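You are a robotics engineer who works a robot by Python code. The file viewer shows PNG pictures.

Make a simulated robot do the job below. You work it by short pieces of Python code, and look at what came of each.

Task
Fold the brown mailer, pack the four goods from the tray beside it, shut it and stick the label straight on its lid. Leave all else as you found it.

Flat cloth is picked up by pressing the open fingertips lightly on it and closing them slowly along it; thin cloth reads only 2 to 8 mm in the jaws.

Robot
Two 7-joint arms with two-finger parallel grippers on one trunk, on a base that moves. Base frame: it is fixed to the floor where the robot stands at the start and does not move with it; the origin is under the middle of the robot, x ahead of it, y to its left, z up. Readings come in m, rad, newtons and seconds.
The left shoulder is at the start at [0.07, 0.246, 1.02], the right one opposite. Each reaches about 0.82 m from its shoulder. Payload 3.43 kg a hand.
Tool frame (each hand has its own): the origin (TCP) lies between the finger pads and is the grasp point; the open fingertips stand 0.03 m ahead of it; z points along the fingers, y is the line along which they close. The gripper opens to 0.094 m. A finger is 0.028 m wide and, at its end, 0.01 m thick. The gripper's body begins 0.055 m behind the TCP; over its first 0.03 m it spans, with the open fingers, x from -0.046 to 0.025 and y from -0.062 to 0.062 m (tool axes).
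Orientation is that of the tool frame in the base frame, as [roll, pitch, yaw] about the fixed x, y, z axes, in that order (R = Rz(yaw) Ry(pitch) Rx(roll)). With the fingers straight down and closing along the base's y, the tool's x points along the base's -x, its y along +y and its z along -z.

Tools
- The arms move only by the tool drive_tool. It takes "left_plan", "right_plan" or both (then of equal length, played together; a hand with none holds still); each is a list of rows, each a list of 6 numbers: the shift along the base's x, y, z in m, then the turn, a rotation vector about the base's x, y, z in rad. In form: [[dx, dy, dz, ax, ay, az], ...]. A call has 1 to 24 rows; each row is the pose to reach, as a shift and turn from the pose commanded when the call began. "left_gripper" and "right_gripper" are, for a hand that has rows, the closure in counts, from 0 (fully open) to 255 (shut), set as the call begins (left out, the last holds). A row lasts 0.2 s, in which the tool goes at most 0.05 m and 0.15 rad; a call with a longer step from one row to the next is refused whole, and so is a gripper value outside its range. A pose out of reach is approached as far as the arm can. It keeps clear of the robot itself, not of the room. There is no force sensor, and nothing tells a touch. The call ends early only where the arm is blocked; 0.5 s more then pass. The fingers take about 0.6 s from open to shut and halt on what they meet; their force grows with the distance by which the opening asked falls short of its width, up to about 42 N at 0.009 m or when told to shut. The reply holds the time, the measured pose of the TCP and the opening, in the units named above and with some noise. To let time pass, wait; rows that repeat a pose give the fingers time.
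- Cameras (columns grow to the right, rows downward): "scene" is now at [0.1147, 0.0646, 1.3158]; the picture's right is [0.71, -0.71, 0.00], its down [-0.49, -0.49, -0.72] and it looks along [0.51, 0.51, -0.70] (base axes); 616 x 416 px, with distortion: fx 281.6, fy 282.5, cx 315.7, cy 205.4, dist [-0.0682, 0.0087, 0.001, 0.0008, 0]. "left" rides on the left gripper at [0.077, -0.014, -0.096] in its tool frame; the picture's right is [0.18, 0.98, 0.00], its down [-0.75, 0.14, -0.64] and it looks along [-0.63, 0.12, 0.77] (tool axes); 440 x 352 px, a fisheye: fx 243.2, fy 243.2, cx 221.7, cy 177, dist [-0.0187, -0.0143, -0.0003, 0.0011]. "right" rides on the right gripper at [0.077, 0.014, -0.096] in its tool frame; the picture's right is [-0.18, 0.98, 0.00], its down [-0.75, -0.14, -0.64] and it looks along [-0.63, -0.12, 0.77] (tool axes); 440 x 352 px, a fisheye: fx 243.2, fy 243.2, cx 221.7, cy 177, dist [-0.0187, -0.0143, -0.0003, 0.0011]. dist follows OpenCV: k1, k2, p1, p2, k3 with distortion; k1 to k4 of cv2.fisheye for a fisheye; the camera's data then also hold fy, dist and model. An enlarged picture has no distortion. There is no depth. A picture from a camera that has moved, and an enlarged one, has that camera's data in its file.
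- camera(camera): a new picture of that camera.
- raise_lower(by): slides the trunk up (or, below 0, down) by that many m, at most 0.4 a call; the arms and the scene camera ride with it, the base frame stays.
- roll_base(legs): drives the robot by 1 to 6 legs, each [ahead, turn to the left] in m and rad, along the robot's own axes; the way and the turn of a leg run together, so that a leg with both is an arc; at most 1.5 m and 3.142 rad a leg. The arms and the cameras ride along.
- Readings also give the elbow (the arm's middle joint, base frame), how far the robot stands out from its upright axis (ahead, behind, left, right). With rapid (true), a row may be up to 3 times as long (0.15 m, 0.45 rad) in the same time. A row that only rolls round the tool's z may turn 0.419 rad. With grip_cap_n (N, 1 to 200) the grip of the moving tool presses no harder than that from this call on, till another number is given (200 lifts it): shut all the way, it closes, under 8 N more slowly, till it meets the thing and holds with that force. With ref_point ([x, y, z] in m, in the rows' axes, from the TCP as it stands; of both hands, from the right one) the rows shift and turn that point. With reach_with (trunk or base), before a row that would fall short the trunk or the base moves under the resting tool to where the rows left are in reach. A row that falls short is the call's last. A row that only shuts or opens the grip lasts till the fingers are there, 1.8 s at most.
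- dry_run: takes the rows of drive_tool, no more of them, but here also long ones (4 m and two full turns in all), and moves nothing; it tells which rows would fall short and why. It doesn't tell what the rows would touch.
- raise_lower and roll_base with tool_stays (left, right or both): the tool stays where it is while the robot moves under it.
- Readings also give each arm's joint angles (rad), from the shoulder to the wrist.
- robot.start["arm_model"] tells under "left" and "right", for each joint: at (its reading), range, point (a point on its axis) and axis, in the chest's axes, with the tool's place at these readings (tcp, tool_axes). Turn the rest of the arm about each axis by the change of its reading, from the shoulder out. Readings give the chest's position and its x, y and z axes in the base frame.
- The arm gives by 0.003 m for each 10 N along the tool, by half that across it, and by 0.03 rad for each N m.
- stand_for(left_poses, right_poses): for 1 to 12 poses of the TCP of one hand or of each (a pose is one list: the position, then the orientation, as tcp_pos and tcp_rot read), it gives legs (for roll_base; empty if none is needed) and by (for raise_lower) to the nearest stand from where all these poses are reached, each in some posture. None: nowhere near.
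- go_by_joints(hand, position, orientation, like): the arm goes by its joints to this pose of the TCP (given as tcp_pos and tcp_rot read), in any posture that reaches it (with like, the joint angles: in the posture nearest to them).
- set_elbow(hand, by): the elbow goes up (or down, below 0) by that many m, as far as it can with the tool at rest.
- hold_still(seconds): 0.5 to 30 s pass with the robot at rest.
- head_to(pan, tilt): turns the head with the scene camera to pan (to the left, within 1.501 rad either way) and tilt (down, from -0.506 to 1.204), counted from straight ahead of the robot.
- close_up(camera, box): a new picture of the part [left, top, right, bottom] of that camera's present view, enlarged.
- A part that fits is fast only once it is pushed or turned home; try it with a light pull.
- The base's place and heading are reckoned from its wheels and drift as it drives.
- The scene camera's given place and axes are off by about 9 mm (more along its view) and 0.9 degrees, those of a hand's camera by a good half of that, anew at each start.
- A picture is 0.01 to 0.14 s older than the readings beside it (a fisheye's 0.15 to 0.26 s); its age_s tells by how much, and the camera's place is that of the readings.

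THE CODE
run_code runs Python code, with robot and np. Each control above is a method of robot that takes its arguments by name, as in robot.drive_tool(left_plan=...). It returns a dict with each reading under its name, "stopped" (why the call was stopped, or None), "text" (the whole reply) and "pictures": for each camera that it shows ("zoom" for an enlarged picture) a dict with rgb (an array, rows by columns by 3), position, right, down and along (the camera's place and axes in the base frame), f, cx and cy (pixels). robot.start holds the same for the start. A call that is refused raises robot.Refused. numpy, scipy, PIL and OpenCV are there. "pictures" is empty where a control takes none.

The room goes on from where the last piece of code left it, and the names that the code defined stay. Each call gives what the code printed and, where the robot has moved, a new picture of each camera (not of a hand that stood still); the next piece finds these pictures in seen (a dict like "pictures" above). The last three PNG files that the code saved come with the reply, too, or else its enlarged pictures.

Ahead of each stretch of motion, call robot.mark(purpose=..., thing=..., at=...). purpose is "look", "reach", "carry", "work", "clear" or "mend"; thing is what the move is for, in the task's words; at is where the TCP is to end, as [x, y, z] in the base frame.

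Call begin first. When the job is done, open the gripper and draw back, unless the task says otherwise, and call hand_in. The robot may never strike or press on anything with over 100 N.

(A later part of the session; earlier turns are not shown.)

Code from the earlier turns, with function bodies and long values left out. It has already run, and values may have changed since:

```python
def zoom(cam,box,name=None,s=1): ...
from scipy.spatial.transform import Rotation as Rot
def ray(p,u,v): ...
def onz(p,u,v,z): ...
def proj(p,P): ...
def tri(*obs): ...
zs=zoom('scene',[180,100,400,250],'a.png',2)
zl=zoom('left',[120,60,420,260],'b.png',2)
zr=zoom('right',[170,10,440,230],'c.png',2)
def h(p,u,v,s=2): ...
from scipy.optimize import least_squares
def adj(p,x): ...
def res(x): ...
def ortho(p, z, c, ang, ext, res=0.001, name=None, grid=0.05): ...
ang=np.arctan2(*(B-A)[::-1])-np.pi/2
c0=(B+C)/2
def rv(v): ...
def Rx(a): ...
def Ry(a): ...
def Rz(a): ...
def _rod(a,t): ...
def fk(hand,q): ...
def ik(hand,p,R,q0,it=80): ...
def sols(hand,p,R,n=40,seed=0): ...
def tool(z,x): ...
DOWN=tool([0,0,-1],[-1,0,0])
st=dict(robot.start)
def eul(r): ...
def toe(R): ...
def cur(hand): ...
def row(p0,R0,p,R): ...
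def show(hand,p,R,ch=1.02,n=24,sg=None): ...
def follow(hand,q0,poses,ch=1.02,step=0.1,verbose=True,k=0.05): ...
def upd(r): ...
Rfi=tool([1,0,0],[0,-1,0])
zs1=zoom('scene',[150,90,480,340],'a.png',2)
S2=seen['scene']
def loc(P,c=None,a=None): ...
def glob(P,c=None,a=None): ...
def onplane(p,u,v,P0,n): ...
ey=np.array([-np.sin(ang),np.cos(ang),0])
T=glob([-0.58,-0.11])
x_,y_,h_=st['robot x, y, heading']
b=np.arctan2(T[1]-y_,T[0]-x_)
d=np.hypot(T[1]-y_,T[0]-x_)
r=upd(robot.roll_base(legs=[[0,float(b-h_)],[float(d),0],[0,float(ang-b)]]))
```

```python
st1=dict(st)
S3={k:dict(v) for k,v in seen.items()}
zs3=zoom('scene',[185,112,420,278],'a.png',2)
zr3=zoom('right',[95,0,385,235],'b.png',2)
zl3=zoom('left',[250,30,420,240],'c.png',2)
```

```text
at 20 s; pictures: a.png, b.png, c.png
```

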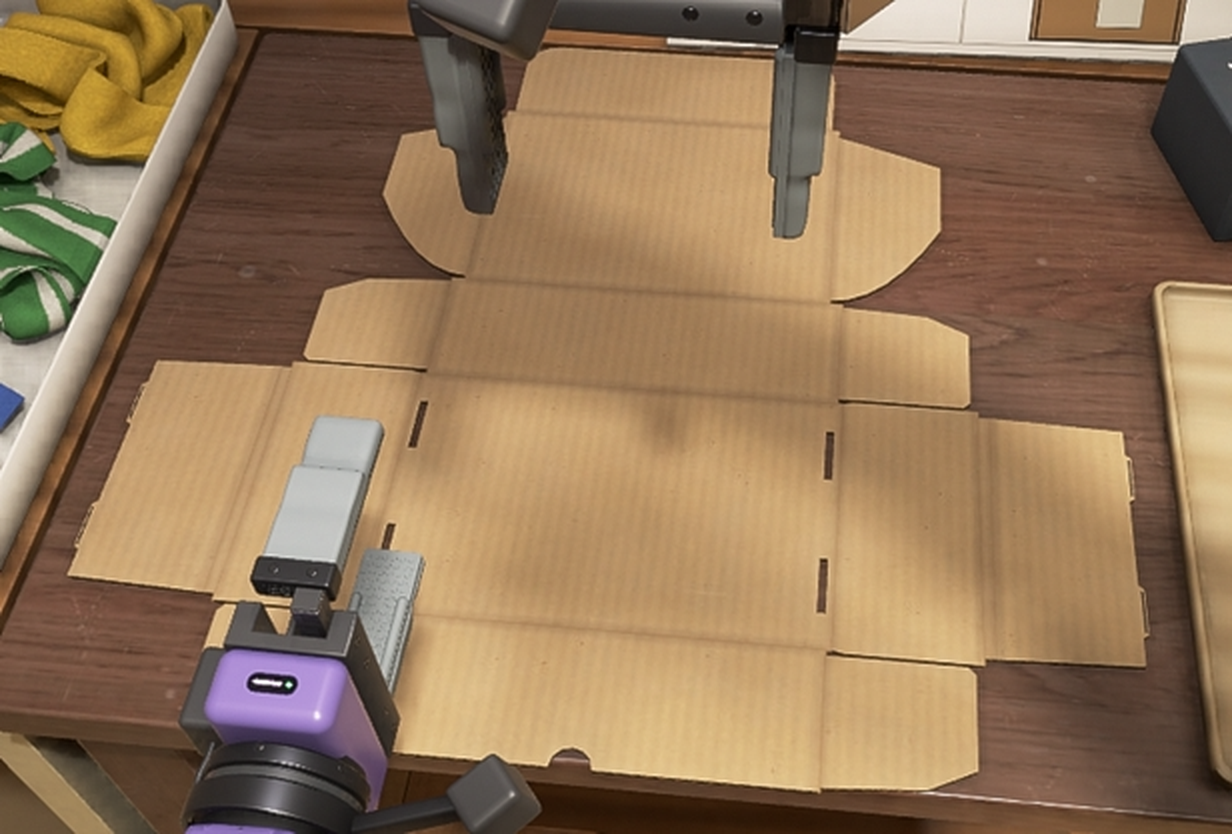

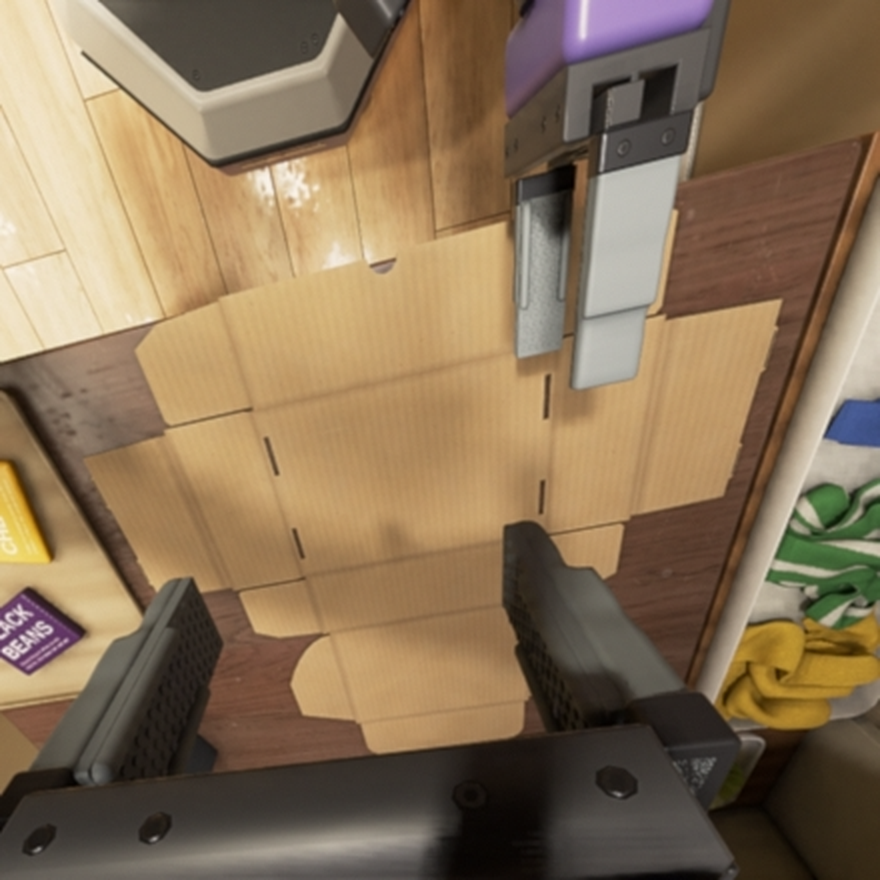

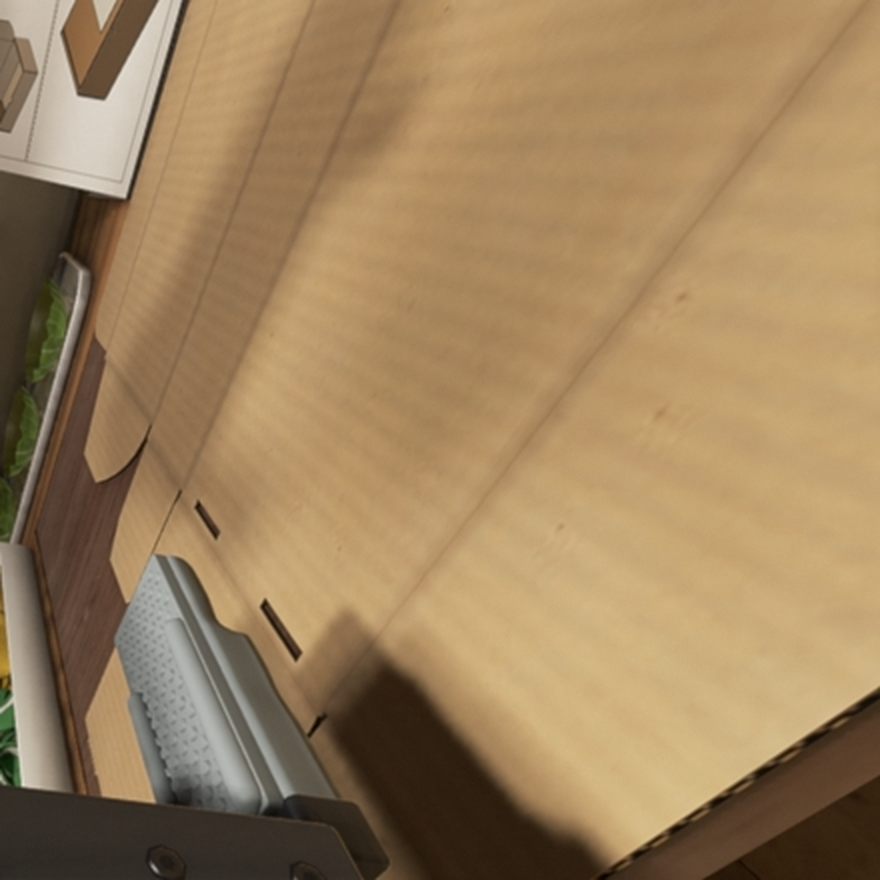

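```python
def cal(p,x):
    # mount correction x in the camera's own axes
    q=dict(p);B=np.stack([p['right'],p['down'],p['along']],1);B=Rot.from_matrix(B).as_matrix();B2=B@rv(x[3:6])
    q['position']=np.array(p['position'])+B@x[:3];q['right'],q['down'],q['along']=B2.T
    return q
OB=[]
def add(p,cam,stand,d,w=0.6):
    for k,(u,v) in d.items(): OB.append((p,cam,stand,k,(u+.5)/2-.5,(v+.5)/2-.5,w))
add(zs3,0,1,dict(Sfr=(822,586),Sbr=(829,456),Sbl=(418,424),Ffr=(1145,666),Fbr=(1122,432),Ffl=(68,576),Fbl=(157,361),Dbr=(940,168),Dbl=(402,133),Efr=(977,772),Ebr=(969,334),Ebl=(325,290),Wfr=(821,792)))
add(zr3,2,1,dict(Sfr=(271,457),Sbr=(298,543),Sfl=(547,397),Sbl=(542,497),Ffr=(85,458),Ffl=(781,299),Fbl=(724,495),Efr=(136,349),Ebr=(256,632),Dbr=(302,714),Wfr=(219,299)))
add(zl3,1,1,dict(Sfl=(281,630),Sbl=(207,520),Dbl=(84,455),Ebl=(111,560)),1.0)
add(zs,0,0,dict(Sfr=(743,570),Sbr=(828,477),Sfl=(389,421),Ffr=(1016,744),Fbr=(1141,551),Ffl=(143,360),Efl=(159,468),Efr=(780,763),Dbr=(1112,296),Dbl=(632,147),Ebr=(1038,428)))
add(zl,1,0,dict(Sfr=(223,461),Sbr=(229,536),Sfl=(513,451),Ffl=(745,409),Efl=(674,328),Efr=(101,350)))
add(zr,2,0,dict(Sfr=(670,516),Sbr=(619,626),Ffr=(413,574),Fbr=(404,718),Efr=(578,404),Dbr=(480,816)))
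add(zs1,0,0,dict(Sfr=(611,465),Sbr=(656,409),Sfl=(419,376),Sbl=(470,330),Ffr=(754,566),Fbr=(823,455),Ffl=(285,339),Fbl=(377,268),Dbr=(810,299),Dbl=(548,208)))
def tp(s,hand,v): return np.array(s[hand+'_tcp_pos'])+eul(s[hand+'_tcp_rot'])@np.array(v)
FIX=[(zs3,0,tp(st1,'left',[0,.047,.03]),396,552,1.5),(zr3,2,tp(st1,'left',[0,.047,.03]),539,354,1.5),
     (zs3,0,tp(st1,'right',[.012,.051,.03]),480,213,2.5),(zs3,0,tp(st1,'right',[.012,-.051,.03]),788,237,2.5)]
DK='SFDEW'; D0=np.array([.045,.12,.078,.29,.29,.185,.144,.202,.162,.125])
def feat(k,D):
    i=DK.index(k[0]);return np.array([D[2*i]*(1 if k[1]=='b' else -1),D[2*i+1]*(1 if k[2]=='l' else -1)])
def resid(x,full=False):
    C=x[:18].reshape(3,6);z=x[18];po=x[19:25].reshape(2,3);D=x[25:35];pe=x[35:].reshape(-1,6)
    r=list((C/np.array([[.004,.004,.007,.009,.009,.009],[.0025,.0025,.004,.005,.005,.005],[.0025,.0025,.004,.005,.005,.005]])).ravel())
    r+=list((pe/np.array([.0006]*3+[.001]*3)).ravel())
    cc={}
    def cam(p,c):
        if id(p) not in cc: cc[id(p)]=cal(p,C[c]+pe[PID.index(id(p))])
        return cc[id(p)]
    n=len(r)
    for p,c,s,k,u,v,w in OB:
        P=glob(np.r_[feat(k,D),z],po[s][:2],po[s][2]); r+=list((proj(cam(p,c),P)[0]-[u,v])/w)
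    for p,c,P,u,v,w in FIX: r+=list((proj(cam(p,c),P)[0]-[(u+.5)/2-.5,(v+.5)/2-.5])/w)
    return np.array(r) if not full else np.array(r[n:]).reshape(-1,2)
PID=list(dict.fromkeys(id(o[0]) for o in OB))
x0=np.r_[np.zeros(18),0.756,c0,ang,c0,ang,D0,np.zeros(6*len(PID))]
s=least_squares(resid,x0,loss='soft_l1',x_scale=0.001);X=s.x
sd=np.sqrt(np.diag(np.linalg.inv(s.jac.T@s.jac)))
print(X[:18].reshape(3,6));print('z',X[18],sd[18]);print(X[19:25],sd[19:25]);print(X[25:35])
rr=resid(X,True);print(np.sqrt((rr**2).mean()),rr[-4:]);print([(o[1],o[2],o[3],r.round(1)) for o,r in zip(OB,rr) if abs(r).max()>2])
CAL=dict(scene=X[0:6],left=X[6:12],right=X[12:18])
```

```text
[[-0.0052  0.0019  0.0173 -0.0055 -0.006   0.0081]
 [ 0.002   0.0001 -0.0087  0.0036  0.006  -0.0023]
 [ 0.0011  0.0009 -0.0041  0.0041 -0.0027 -0.0032]]
z 0.7628951319320189 0.0028122538075872642
[0.5213 0.6094 0.2296 0.5236 0.6102 0.2341] [0.0019 0.0029 0.0029 0.002  0.0013 0.0028]
[0.043  0.119  0.0749 0.2855 0.2858 0.1827 0.1411 0.1991 0.1586 0.1233]
0.5329529299579102 [[-0.5461 -0.138 ]
 [ 0.1754 -0.3803]
 [ 1.4855 -0.2782]
 [-0.2538 -0.2274]]
[]
at 20 s; pictures: none, as the robot has not moved
```

```python
c0=X[22:24].copy(); ang=float(X[24]); ZT=float(X[18])
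RG=Rz(np.degrees(ang))
def pose(hand):
    p,R=cur(hand);return loc(p),RG.T@R
CMD={}
def sync(*hs):
    for h_ in hs or('left','right'): CMD[h_]=pose(h_)
sync()
def dense(start,wps,v,w):
    # returns fine samples and cumulative row counts
    p,R=start;S=[(0.,p,R)];t=0
    for wp in wps:
        P=np.array(wp[0],float) if wp[0] is not None else p;Q=wp[1] if len(wp)>1 and wp[1] is not None else R
        vv=wp[2] if len(wp)>2 else v
        o=Rot.from_matrix(Q@R.T).as_rotvec();t+=max(np.linalg.norm(P-p)/vv,np.linalg.norm(o)/w,1e-6);S.append((t,P,Q));p,R=P,Q
    return S
def samp(S,t):
    for (t0,p0,R0),(t1,p1,R1) in zip(S,S[1:]):
        if t<=t1+1e-9:
            u=(t-t0)/(t1-t0);return p0+(p1-p0)*u,rv(u*Rot.from_matrix(R1@R0.T).as_rotvec())@R0
    return S[-1][1],S[-1][2]
def plan(left,right,v,w,start=None):
    start=start or CMD
    SS={h_:dense(start[h_],x_,v,w) for h_,x_ in(('left',left),('right',right)) if x_}
    n=max(int(np.ceil(max(S[-1][0] for S in SS.values())-1e-6)),1)
    return {h_:[samp(S,S[-1][0]*(i+1)/n) for i in range(n)] for h_,S in SS.items()},n
def rows_(h_,ps):
    p0,R0=CMD[h_]
    return [[float(a) for a in np.r_[RG@(p-p0),RG@Rot.from_matrix(R@R0.T).as_rotvec()]] for p,R in ps]
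def rep(*hs):
    for h_ in hs or('left','right'):
        p,R=pose(h_);P,Q=CMD[h_]
        print(h_,'p',p,'err mm',((p-P)*1000).round(1),'deg',np.degrees(Rot.from_matrix(R@Q.T).as_rotvec()).round(1),'w',st[h_+'_width'],'q',np.round(st[h_+'_joint angles'],2),'elb',loc(st[h_+'_elbow']).round(2))
def cnt(wd): return int(round(np.clip(255*(1-wd/0.094),0,255)))
def go(left=None,right=None,lw=None,rw=None,v=0.04,w=0.13,quiet=False,**kw):
    PP,n=plan(left,right,v,w)
    k=int(np.ceil(n/24));sz=int(np.ceil(n/k))
    for i in range(0,n,sz):
        a=dict(kw)
        for h_,ps in PP.items(): a[h_+'_plan']=rows_(h_,ps[i:i+sz])
        if i==0:
            if lw is not None: a['left_gripper']=cnt(lw)
            if rw is not None: a['right_gripper']=cnt(rw)
        r=upd(robot.drive_tool(**a))
        if r.get('stopped'):
            print(r['text']); sync(*PP); return r
        for h_,ps in PP.items(): CMD[h_]=ps[i:i+sz][-1]
    if not quiet: rep(*PP)
    return r
def dry(left=None,right=None):
    a={}
    n=max(len(left or []),len(right or []))
    for h_,x_ in(('left',left),('right',right)):
        if x_:
            S=dense(CMD[h_],x_,1,1)[1:];ps=[(s_[1],s_[2]) for s_ in S];ps+=[ps[-1]]*(n-len(ps));a[h_+'_plan']=rows_(h_,ps)
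    print(robot.dry_run(**a)['text'])
def mark(purpose,thing,at): robot.mark(purpose=purpose,thing=thing,at=[float(a) for a in glob(np.array(at,float))])
def L(p,cam):
    # calibrated picture with its pose in the table frame
    q=cal(p,CAL[cam]);q['position']=loc(q['position'])
    for k in('right','down','along'): q[k]=RG.T@q[k]
    q['cam']=cam;q['raw']=p
    return q
rep();print(loc(np.r_[st['robot x, y, heading'][:2],0]))
dry(left=[([-0.21,0.07,0.87],Rfi),([-0.21,0.06,0.763],Rfi)],right=[([-0.04,-0.06,0.87],DOWN),([-0.04,-0.06,0.79],DOWN)])
dry(right=[([-0.04,-0.06,0.87],DOWN),([-0.04,-0.06,0.79],DOWN)])
dry(left=[([-0.21,0.07,0.87],Rfi),([-0.21,0.06,0.763],Rfi)])
```

```text
left p [-0.1206  0.0888  0.8885] err mm [0. 0. 0.] deg [0. 0. 0.] w 0.0941 q [ 0.95  1.11  1.24  2.3  -1.46  1.74 -0.13] elb [-0.37  0.39  1.04]
right p [-0.0781 -0.0368  1.0994] err mm [0. 0. 0.] deg [0. 0. 0.] w 0.0942 q [ 2.2  -0.02  1.2   1.23  1.73  1.78 -2.6 ] elb [-0.26 -0.32  1.3 ]
[-0.5619 -0.1066  0.    ]
every row is in reach
every row is in reach
every row is in reach
at 20 s; pictures: scene
```

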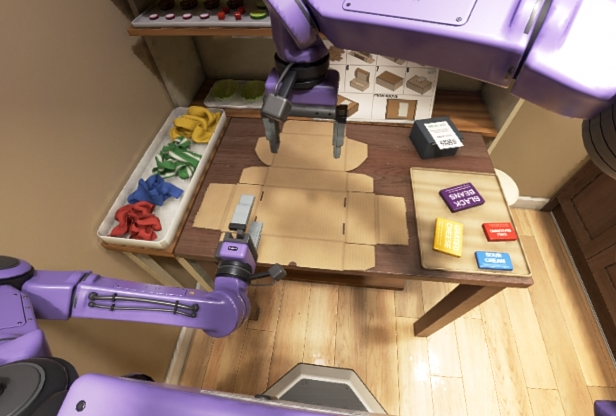

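```python
mark('reach','brown mailer',[-0.03,-0.05,0.86])
r=go(left=[([-0.2,0.07,0.86],Rfi),([-0.21,0.062,0.82],Rfi),([-0.21,0.06,0.765],Rfi)],right=[([-0.03,-0.05,0.86],DOWN)],lw=0.05,v=0.035)
st2=dict(st)
zr4=zoom('right',[60,0,400,235],'a.png',2)
zl4=zoom('left',[140,20,330,230],'b.png',2)
zs4=zoom('scene',[185,130,420,300],'c.png',2)
```

```text
left p [-0.2094  0.059   0.7674] err mm [ 0.6 -1.   2.4] deg [-0.1  0.  -0.1] w 0.0503 q [ 0.63  0.83  1.14  1.99 -1.87  2.09 -0.18] elb [-0.37  0.34  0.96]
right p [-0.0306 -0.049   0.8581] err mm [-0.6  1.  -1.9] deg [-0. -0.  0.] w 0.0942 q [ 1.72 -0.08  1.04  1.1   1.59  1.39 -2.49] elb [-0.21 -0.3   1.17]
at 22 s; pictures: scene, right, left, a.png, b.png, c.png
```

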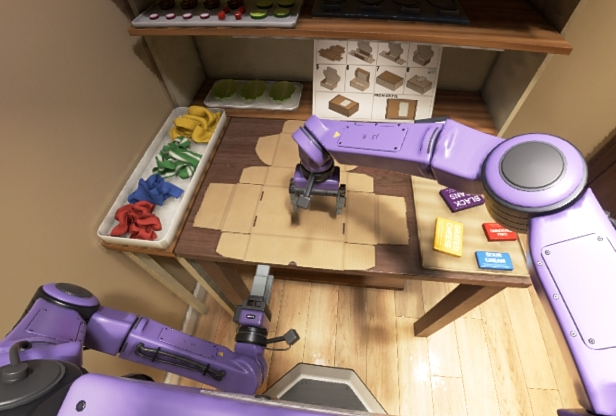

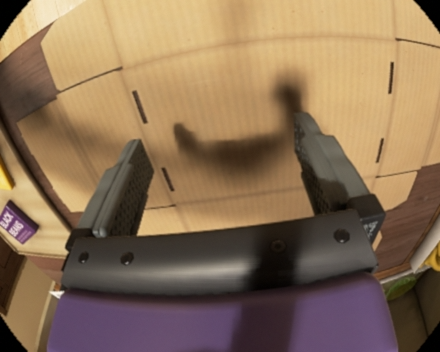

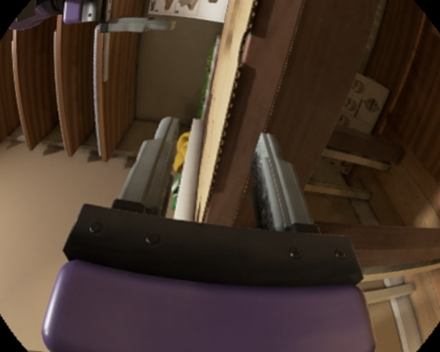

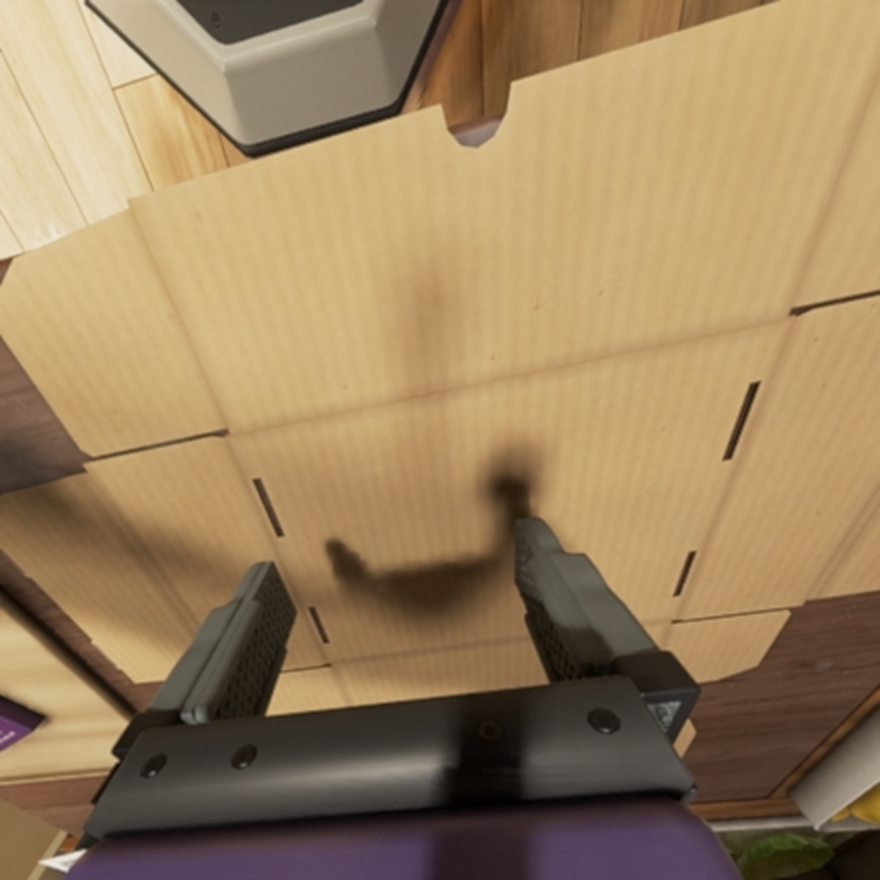

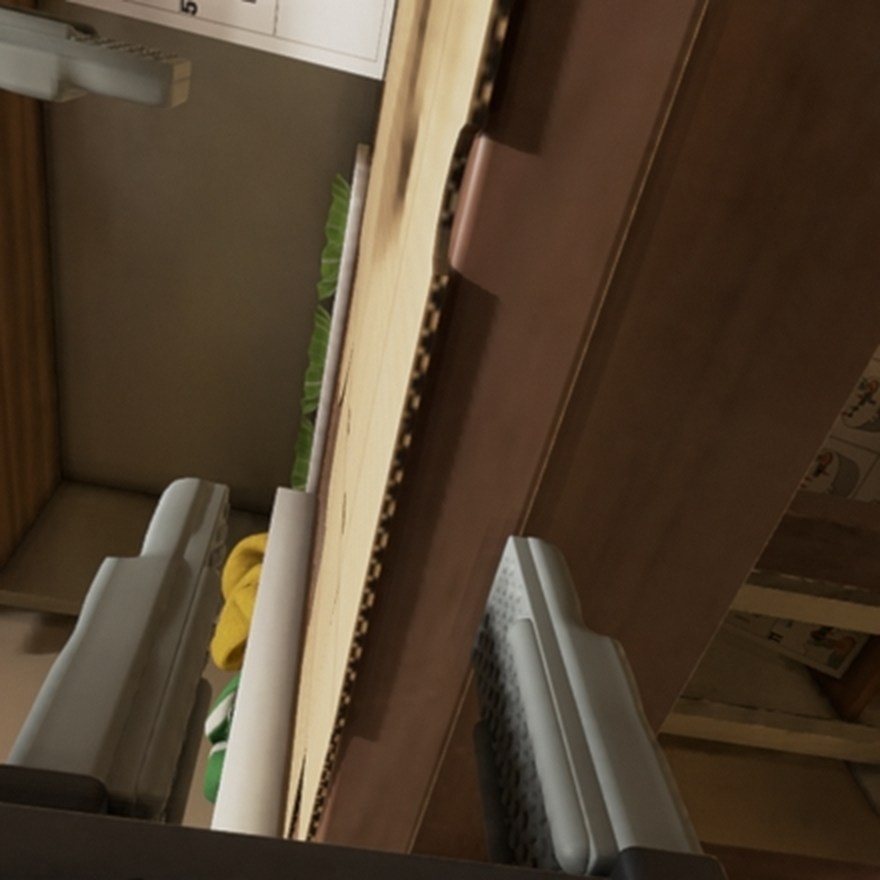

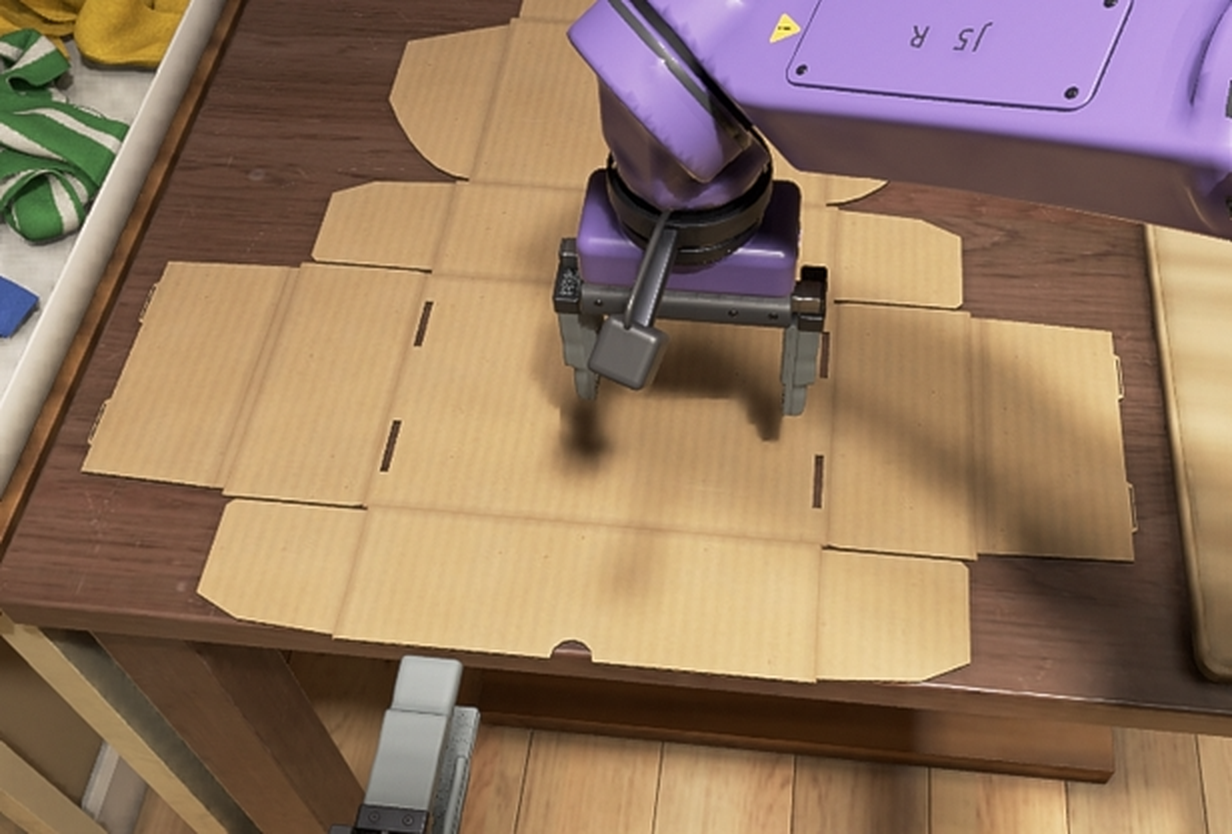

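```python
def avg(n=8):
    A={h_:[] for h_ in('left','right')};Rr={h_:[] for h_ in A}
    for i in range(n):
        r=robot.camera(camera='scene')
        if 'left_tcp_pos' not in r: print(r.keys());return
        for h_ in A: A[h_].append(r[h_+'_tcp_pos']);Rr[h_].append(r[h_+'_tcp_rot'])
    for h_ in A:
        st[h_+'_tcp_pos']=np.mean(A[h_],0).tolist();st[h_+'_tcp_rot']=Rot.from_euler('xyz',Rr[h_]).mean().as_euler('xyz').tolist()
    return {h_:np.std(A[h_],0) for h_ in A}
print(avg());rep()
add(zr4,2,1,dict(Sfr=(269,507),Sbr=(319,625),Sfl=(742,421),Sbl=(685,574),Wfr=(129,199),Nfr=(441,104),Nfl=(511,82)))
add(zs4,0,1,dict(Sfr=(818,482),Sbr=(825,355),Sfl=(390,446),Sbl=(424,324),Ffr=(1133,560),Fbr=(1112,331),Ffl=(82,470),Fbl=(168,262),Efr=(970,663),Efl=(198,592),Ebr=(961,237),Ebl=(330,193),Dbl=(406,42),Wfr=(816,682),Wfl=(334,636),Nfl=(551,655),Nfr=(592,659)))
add(zl4,1,1,dict(Nfr=(467,123),Nfl=(434,272)),1.5)
def feat(k,D):
    if k[0]=='N': return np.array([-D[8],0.0102*(1 if k[2]=='l' else -1)])
    i=DK.index(k[0]);return np.array([D[2*i]*(1 if k[1]=='b' else -1),D[2*i+1]*(1 if k[2]=='l' else -1)])
FIX+=[(zs4,0,tp(st,'right',[.012,.051,.03]),588,399,2),(zs4,0,tp(st,'right',[.012,-.051,.03]),793,415,2),(zs4,0,tp(st,'left',[0,-.055,.029]),433,660,2)]
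PID=list(dict.fromkeys(id(o[0]) for o in OB))
x0=np.r_[X[:35],np.zeros(6*len(PID))]
s=least_squares(resid,x0,x_scale=0.001);X=s.x
sd=np.sqrt(np.diag(np.linalg.inv(s.jac.T@s.jac)))
print(X[:18].reshape(3,6));print('z',X[18],sd[18]);print(X[19:25],sd[19:25]);print(X[25:35])
rr=resid(X,True);print(np.sqrt((rr**2).mean()),rr[-7:]);print([(o[1],o[2],o[3],r.round(1)) for o,r in zip(OB,rr) if abs(r).max()>2])
```

```text
dict_keys(['stopped', 'text', 'taken', 'pictures'])
None
left p [-0.2094  0.059   0.7674] err mm [ 0.6 -1.   2.4] deg [-0.1  0.  -0.1] w 0.0503 q [ 0.63  0.83  1.14  1.99 -1.87  2.09 -0.18] elb [-0.37  0.34  0.96]
right p [-0.0306 -0.049   0.8581] err mm [-0.6  1.  -1.9] deg [-0. -0.  0.] w 0.0942 q [ 1.72 -0.08  1.04  1.1   1.59  1.39 -2.49] elb [-0.21 -0.3   1.17]
[[-0.0063  0.001   0.0194 -0.0062 -0.0053  0.0086]
 [ 0.0015 -0.0009 -0.0074  0.0019  0.0075 -0.0014]
 [ 0.0025  0.0006 -0.0029  0.0037 -0.003  -0.0042]]
z 0.7626336477307422 0.0015759496062329934
[0.5216 0.6098 0.2291 0.5247 0.6109 0.2338] [0.0012 0.0017 0.0022 0.0011 0.0008 0.002 ]
[0.043  0.1188 0.0748 0.2851 0.2852 0.1825 0.1407 0.1989 0.1578 0.1224]
0.7117485507427657 [[-0.483   0.5429]
 [-0.0169 -0.9902]
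 [ 1.6753  0.0012]
 [ 0.2265  0.0684]
 [ 0.9377 -0.2485]
 [-0.4408 -0.3523]
 [-1.3159 -4.3166]]
[(2, 1, 'Nfr', array([ 2.2, -0.8]))]
at 22 s; pictures: none, as the robot has not moved
```

```python
FIX[-1]=(zs4,0,tp(st,'left',[0,-.033,.029]),433,660,2)
s=least_squares(resid,X,x_scale=0.001);X=s.x
print(X[:18].reshape(3,6));print('z',X[18]);print(X[19:25]);print(X[25:35]);print(resid(X,True)[-7:])
CAL=dict(scene=X[0:6],left=X[6:12],right=X[12:18])
old={h_:(glob(CMD[h_][0]),RG@CMD[h_][1]) for h_ in CMD}
c0=X[22:24].copy(); ang=float(X[24]); ZT=float(X[18]); RG=Rz(np.degrees(ang))
for h_ in CMD: CMD[h_]=(loc(old[h_][0]),RG.T@old[h_][1])
rep()
im=ortho(L(zs4,'scene'),ZT,[0,0],0,(-0.18,0.33,-0.31,0.31),0.0005,'a.png',0.05)
g=ortho(L(zs4,'scene'),ZT,[0,0],0,(-0.18,0.33,-0.31,0.31),0.0005,None,0).astype(float).mean(2)
from scipy.ndimage import gaussian_filter1d as gf
from scipy.signal import find_peaks
pr=g[:,int((0.31-0.11)/0.0005):int((0.31-0.06)/0.0005)].mean(1);d=gf(pr,8)-gf(pr,1.5);print('x creases',[round(0.33-i*0.0005,4) for i in find_peaks(d,height=1.5)[0]])
for xa,xb in((0.02,-0.02),(-0.09,-0.13),(0.14,0.09),(0.27,0.2)):
    pr=g[int((0.33-xa)/0.0005):int((0.33-xb)/0.0005)].mean(0);d=gf(pr,10)-gf(pr,2);print('y creases',xa,[round(0.31-i*0.0005,4) for i in find_peaks(d,height=2.5)[0]])
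```

```text
[[-0.006   0.0018  0.0179 -0.0058 -0.0053  0.0083]
 [ 0.0016 -0.0009 -0.0084  0.0023  0.0068 -0.0016]
 [ 0.0017  0.0003 -0.0037  0.0036 -0.0031 -0.0042]]
z 0.7627758209469762
[0.5212 0.6094 0.2292 0.524  0.6101 0.234 ]
[0.043  0.1189 0.0749 0.2854 0.2855 0.1827 0.1408 0.1991 0.158  0.1225]
[[-0.6532  0.0251]
 [ 0.2272 -0.5342]
 [ 1.5223 -0.2407]
 [-0.1199 -0.1784]
 [ 0.7013 -0.6055]
 [-0.7863 -0.7048]
 [ 0.4069 -0.0681]]
left p [-0.2097  0.0592  0.7674] err mm [ 0.6 -1.   2.4] deg [-0.1  0.  -0.1] w 0.0503 q [ 0.63  0.83  1.14  1.99 -1.87  2.09 -0.18] elb [-0.37  0.34  0.96]
right p [-0.0309 -0.0488  0.8581] err mm [-0.6  1.  -1.9] deg [-0. -0.  0.] w 0.0942 q [ 1.72 -0.08  1.04  1.1   1.59  1.39 -2.49] elb [-0.21 -0.3   1.17]
x creases [np.float64(0.3175), np.float64(0.159), np.float64(0.0815), np.float64(-0.0805), np.float64(-0.1595)]
y creases 0.02 [np.float64(0.288), np.float64(0.21), np.float64(0.203), np.float64(0.1255), np.float64(0.022), np.float64(0.0105), np.float64(-0.0265), np.float64(-0.089), np.float64(-0.094), np.float64(-0.1255), np.float64(-0.2025), np.float64(-0.21), np.float64(-0.288)]
y creases -0.09 [np.float64(0.2015), np.float64(0.122), np.float64(-0.017), np.float64(-0.0245), np.float64(-0.032), np.float64(-0.1225), np.float64(-0.201)]
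y creases 0.14 [np.float64(0.2015), np.float64(0.1225), np.float64(0.045), np.float64(0.0415), np.float64(0.0375), np.float64(0.017), np.float64(-0.0035), np.float64(-0.025), np.float64(-0.059), np.float64(-0.097), np.float64(-0.116), np.float64(-0.201)]
y creases 0.27 [np.float64(0.1845), np.float64(0.113), np.float64(0.0735), np.float64(0.034), np.float64(-0.035), np.float64(-0.0425), np.float64(-0.07)]
at 22 s; pictures: a.png
```

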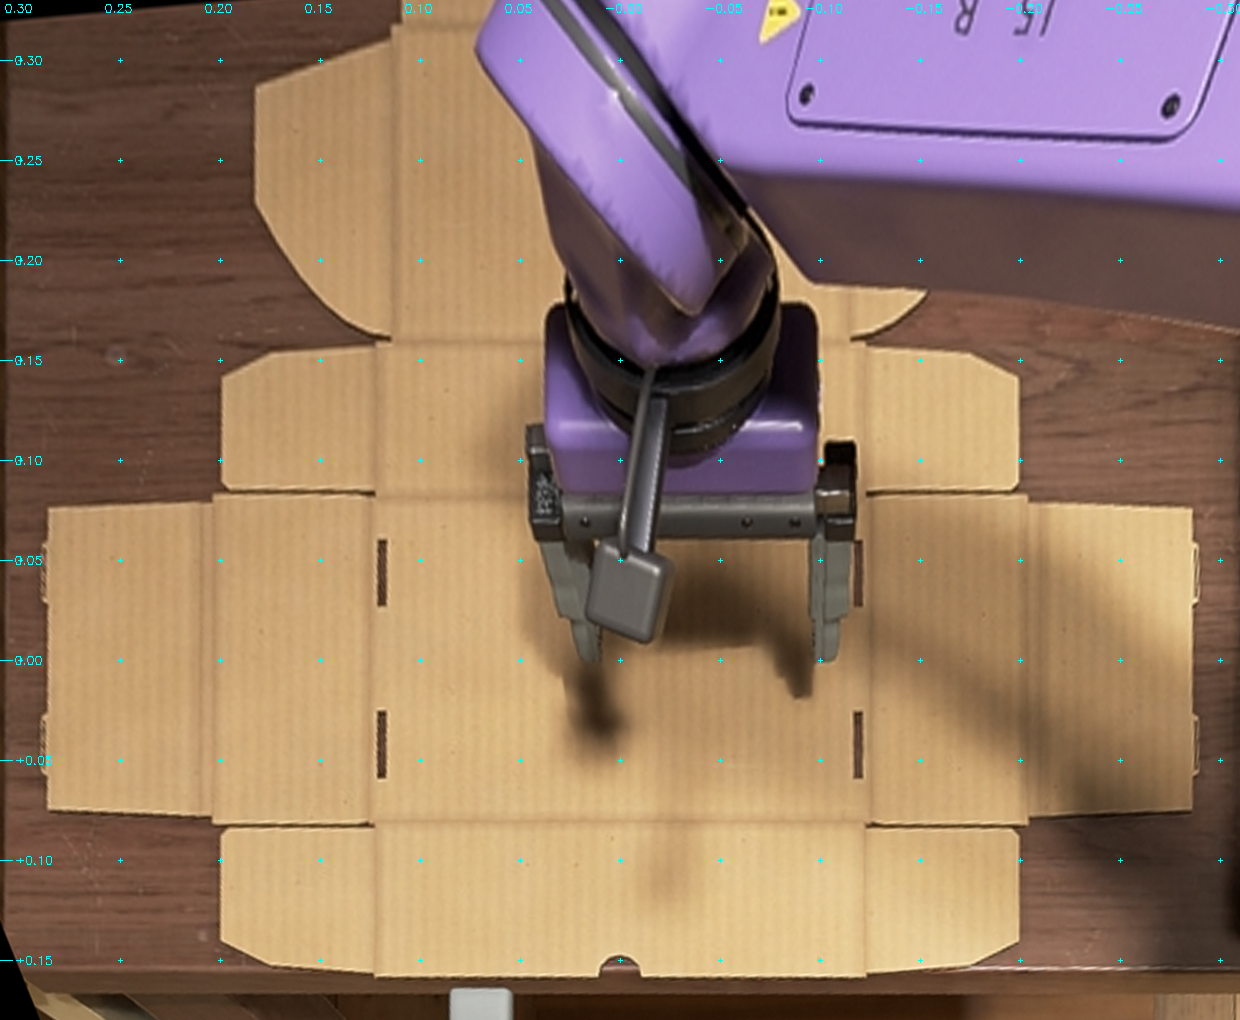

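```python
def trim(hand,k=0.5):
    p,R=pose(hand);P,Q=CMD[hand];CMD[hand]=(P+k*(p-P),rv(k*Rot.from_matrix(R@Q.T).as_rotvec())@Q)
trim('left',0.6);trim('right',0.6)
mark('reach','brown mailer',[-0.03,-0.05,0.7905])
r=go(left=[([-0.19,0.06,0.762],Rfi)],right=[([-0.03,-0.05,0.803],DOWN,0.03),([-0.03,-0.05,0.7905],DOWN,0.006)])
z=zoom('left',[140,0,330,200],'b.png',2)
```

```text
left p [-0.1896  0.0601  0.7626] err mm [0.4 0.1 0.6] deg [ 0.1  0.  -0.1] w 0.0503 q [ 0.68  0.82  1.14  1.96 -1.8   2.05 -0.14] elb [-0.36  0.33  0.96]
right p [-0.0318 -0.0483  0.7921] err mm [-1.8  1.7  1.6] deg [0.1 0.  0. ] w 0.0941 q [ 1.59 -0.14  0.98  1.    1.58  1.29 -2.48] elb [-0.21 -0.29  1.13]
at 23 s; pictures: scene, right, left, b.png
```

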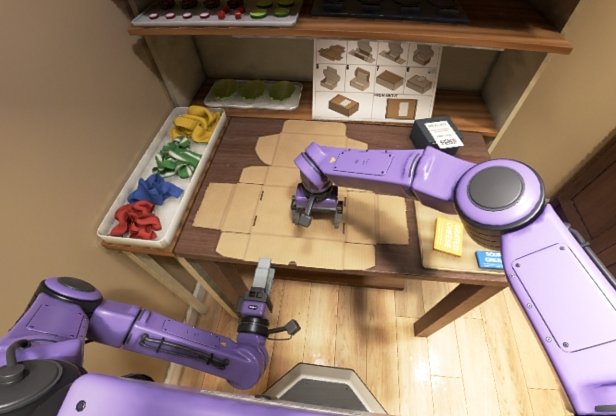

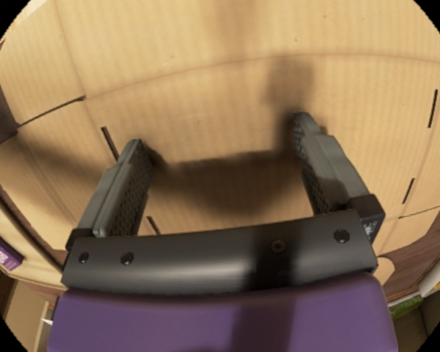

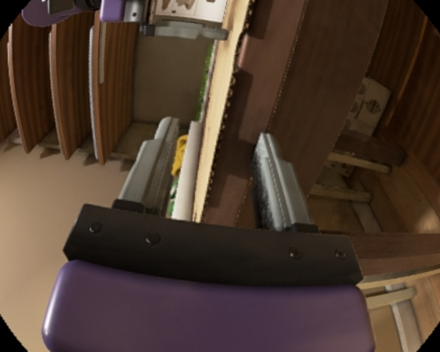

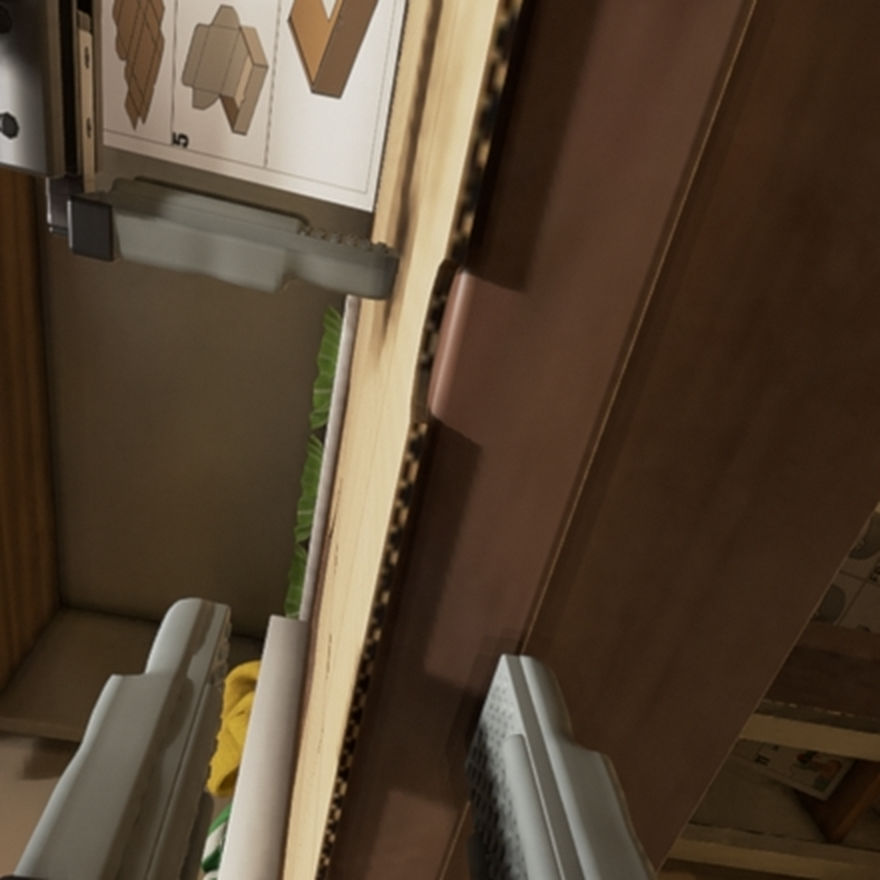

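```python
mark('work','brown mailer',[-0.08,-0.05,0.789])
r=go(right=[([-0.031,-0.05,0.789],DOWN,0.005),([-0.08,-0.05,0.789],DOWN,0.012)])
zs5=L(zoom('scene',[185,130,420,300]),'scene')
ortho(zs5,ZT,[0,0],0,(-0.24,0.3,-0.31,0.31),0.0006,'a.png',0.05);
```

```text
right p [-0.08   -0.0505  0.7922] err mm [ 0.  -0.5  3.2] deg [ 0.1 -0.1 -0. ] w 0.0941 q [ 1.66 -0.06  0.98  1.27  1.53  1.22 -2.26] elb [-0.21 -0.32  1.15]
at 25 s; pictures: scene, right, a.png
```

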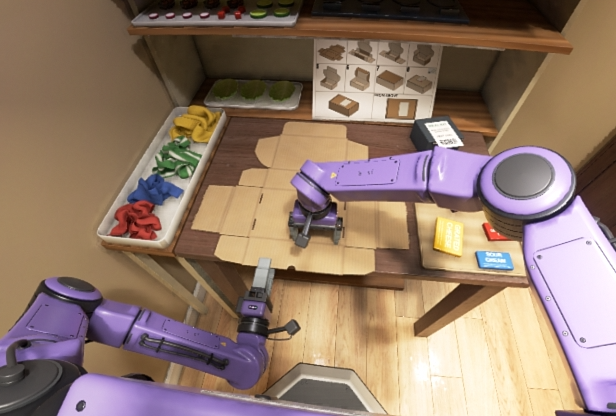

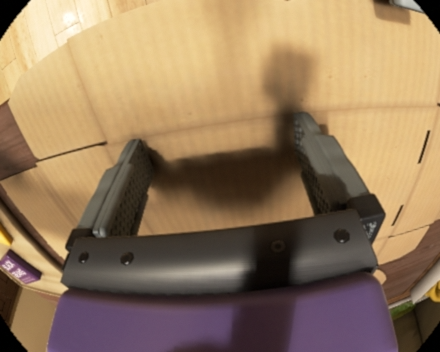

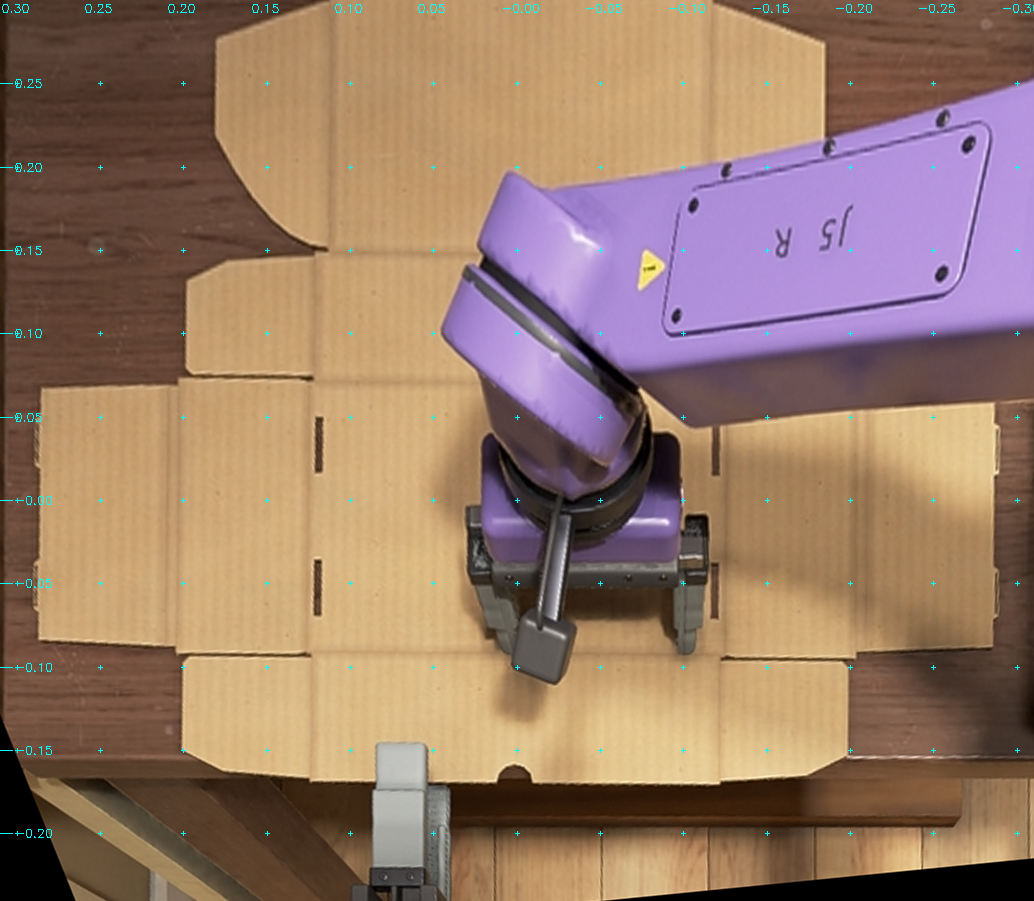

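```python
mark('mend','brown mailer',[-0.189,0.06,0.7617])
r=go(left=[([-0.189,0.06,0.7617],Rfi)],lw=0.0)
r=go(right=[([-0.08,-0.05,0.815],DOWN,0.03)],quiet=True)
r=go(left=[([-0.226,0.06,0.7617],Rfi,0.012)],right=[([-0.07,-0.13,0.88],DOWN)])
zs5=L(zoom('scene',[185,130,420,300]),'scene')
ortho(zs5,ZT,[0,0],0,(-0.24,0.3,-0.31,0.31),0.0006,'a.png',0.05);
```

```text
left p [-0.1884  0.0612  0.7613] err mm [ 0.6  1.2 -0.4] deg [0.1 0.3 0. ] w 0.0019 q [ 0.68  0.82  1.13  1.96 -1.8   2.04 -0.13] elb [-0.35  0.34  0.96]
left p [-0.2253  0.0617  0.7621] err mm [0.7 1.7 0.4] deg [-0.1  0.1  0. ] w 0.0019 q [ 0.6   0.83  1.13  1.98 -1.93  2.13 -0.2 ] elb [-0.38  0.33  0.95]
right p [-0.0688 -0.1302  0.8814] err mm [ 1.2 -0.2  1.4] deg [-0.  -0.2  0.2] w 0.0942 q [ 1.89  0.22  0.99  1.56  1.57  1.29 -2.36] elb [-0.22 -0.39  1.22]
at 28 s; pictures: scene, right, left, a.png
```

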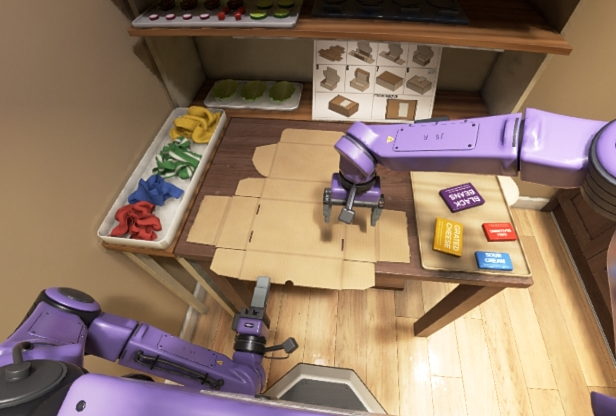

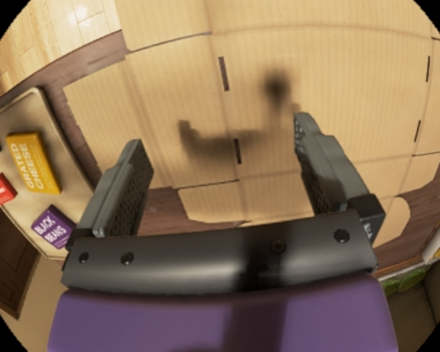

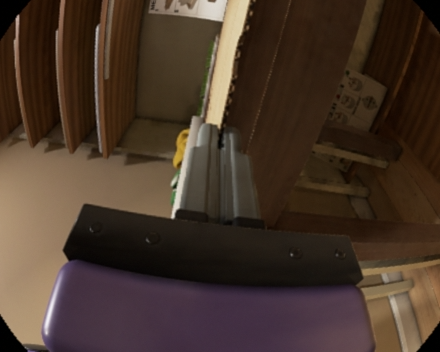

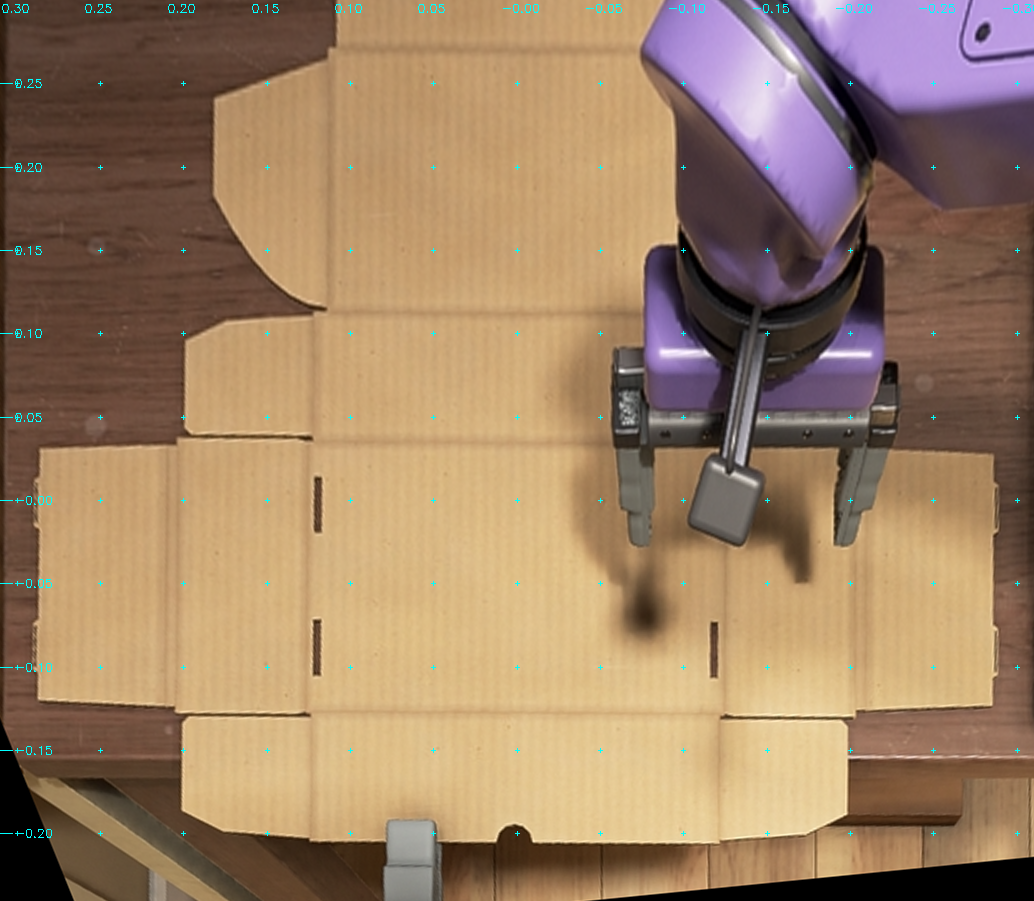

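```python
CMD['left']=(CMD['left'][0]+[0.0005,0.0012,0],CMD['left'][1])
YB=-0.43
mark('reach','front wall of the mailer',[-0.192,0.06,0.7617])
r=go(left=[([-0.226,0.06,0.7617],Rfi)],lw=0.016,quiet=True)
r=go(left=[([-0.192,0.06,0.7617],Rz(YB)@Rfi,0.018)],quiet=True)
r=go(left=[([-0.192,0.06,0.7617],Rz(YB)@Rfi)],lw=0.0)
def arc(p,R,H,axis,angs,dz=0):
    axis=np.array(axis,float);axis/=np.linalg.norm(axis);H=np.array(H,float)
    return [(H+rv(axis*np.radians(a))@(p-H)+[0,0,dz*abs(a/angs[-1])],rv(axis*np.radians(a))@R) for a in angs]
zs5=L(zoom('scene',[185,130,420,300]),'scene')
ortho(zs5,ZT,[0,0],0,(-0.24,0.3,-0.31,0.31),0.0006,'a.png',0.05);
HF=np.array([-0.1272,0.06,0.7617]);AXY=Rz(YB)@[0,1,0]
dry(left=arc(*CMD['left'],HF,AXY,np.arange(10,121,10)))
```

```text
left p [-0.1911  0.059   0.7614] err mm [ 0.9 -1.  -0.3] deg [-0.1 -0.1  0. ] w 0.0071 q [ 0.66  0.81  1.14  1.95 -1.82  2.04 -0.13] elb [-0.36  0.33  0.96]
every row is in reach
at 30 s; pictures: scene, left, a.png
```

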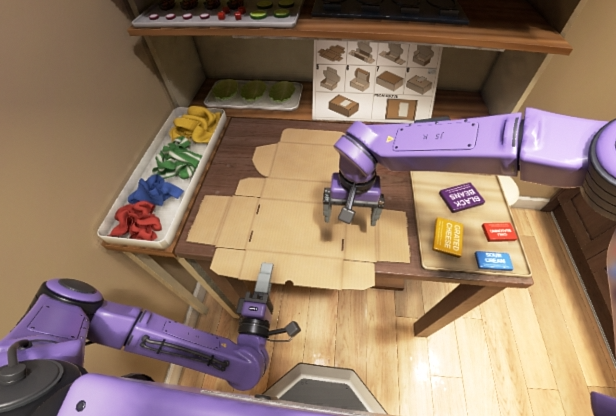

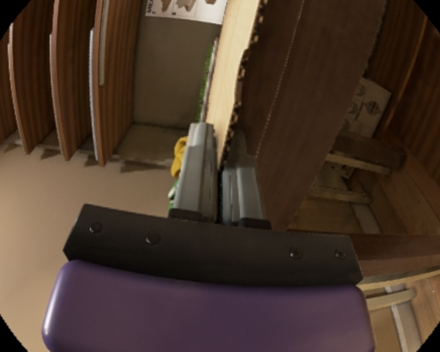

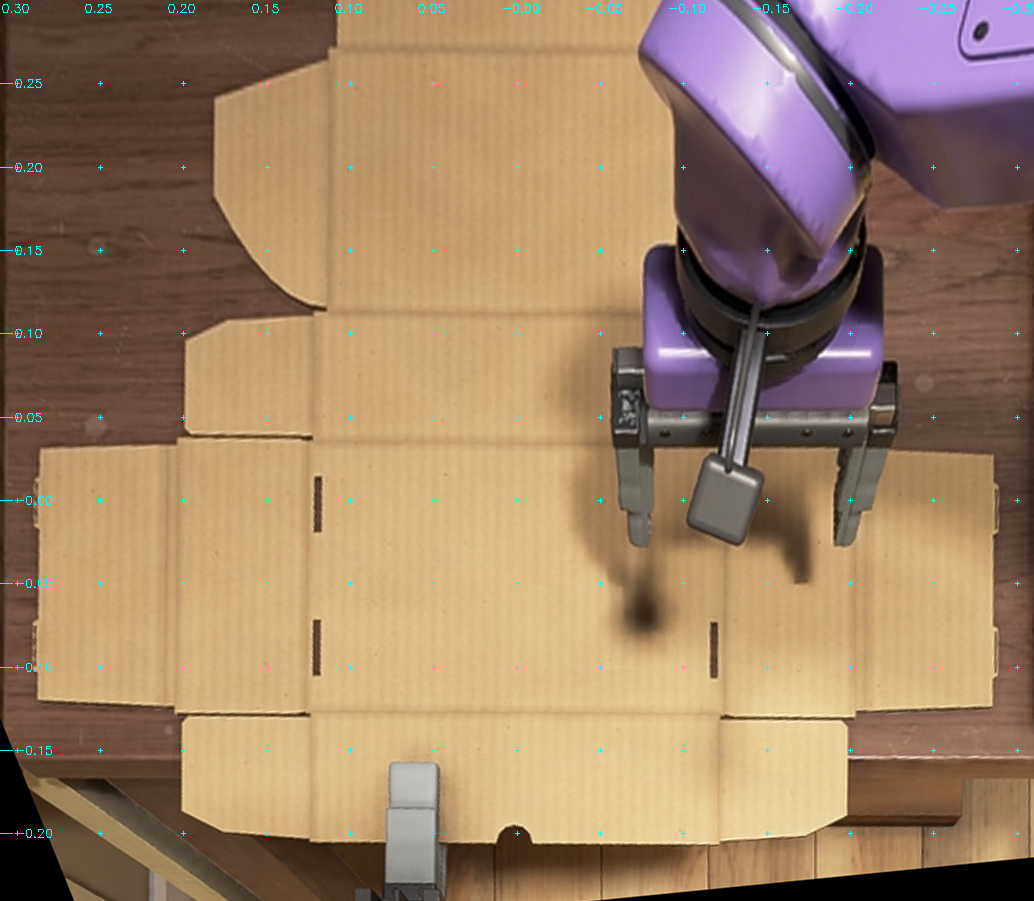

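```python
PF0=(CMD['left'][0].copy(),CMD['left'][1].copy())
wp=arc(*PF0,HF,AXY,np.arange(5,116,5),0.0004)
mark('work','front wall of the mailer',wp[-1][0])
r=go(left=wp,right=[([-0.04,-0.26,0.93],Rx(25)@DOWN)],w=0.11)
z=zoom('scene',[185,130,420,300],'a.png',2)
```

```text
left p [-0.1     0.0579  0.8207] err mm [-0.2 -1.4 -0.1] deg [-0.1 -0.2  0.1] w 0.0071 q [ 1.34  0.65  1.48  1.5   1.08  1.97 -1.37] elb [-0.25  0.29  1.08]
right p [-0.0389 -0.26    0.9312] err mm [ 1.1 -0.   1.2] deg [-0.1 -0.1  0.1] w 0.0942 q [ 1.86  0.82  1.1   1.7   1.78  1.18 -2.83] elb [-0.29 -0.55  1.19]
at 34 s; pictures: scene, right, left, a.png
```

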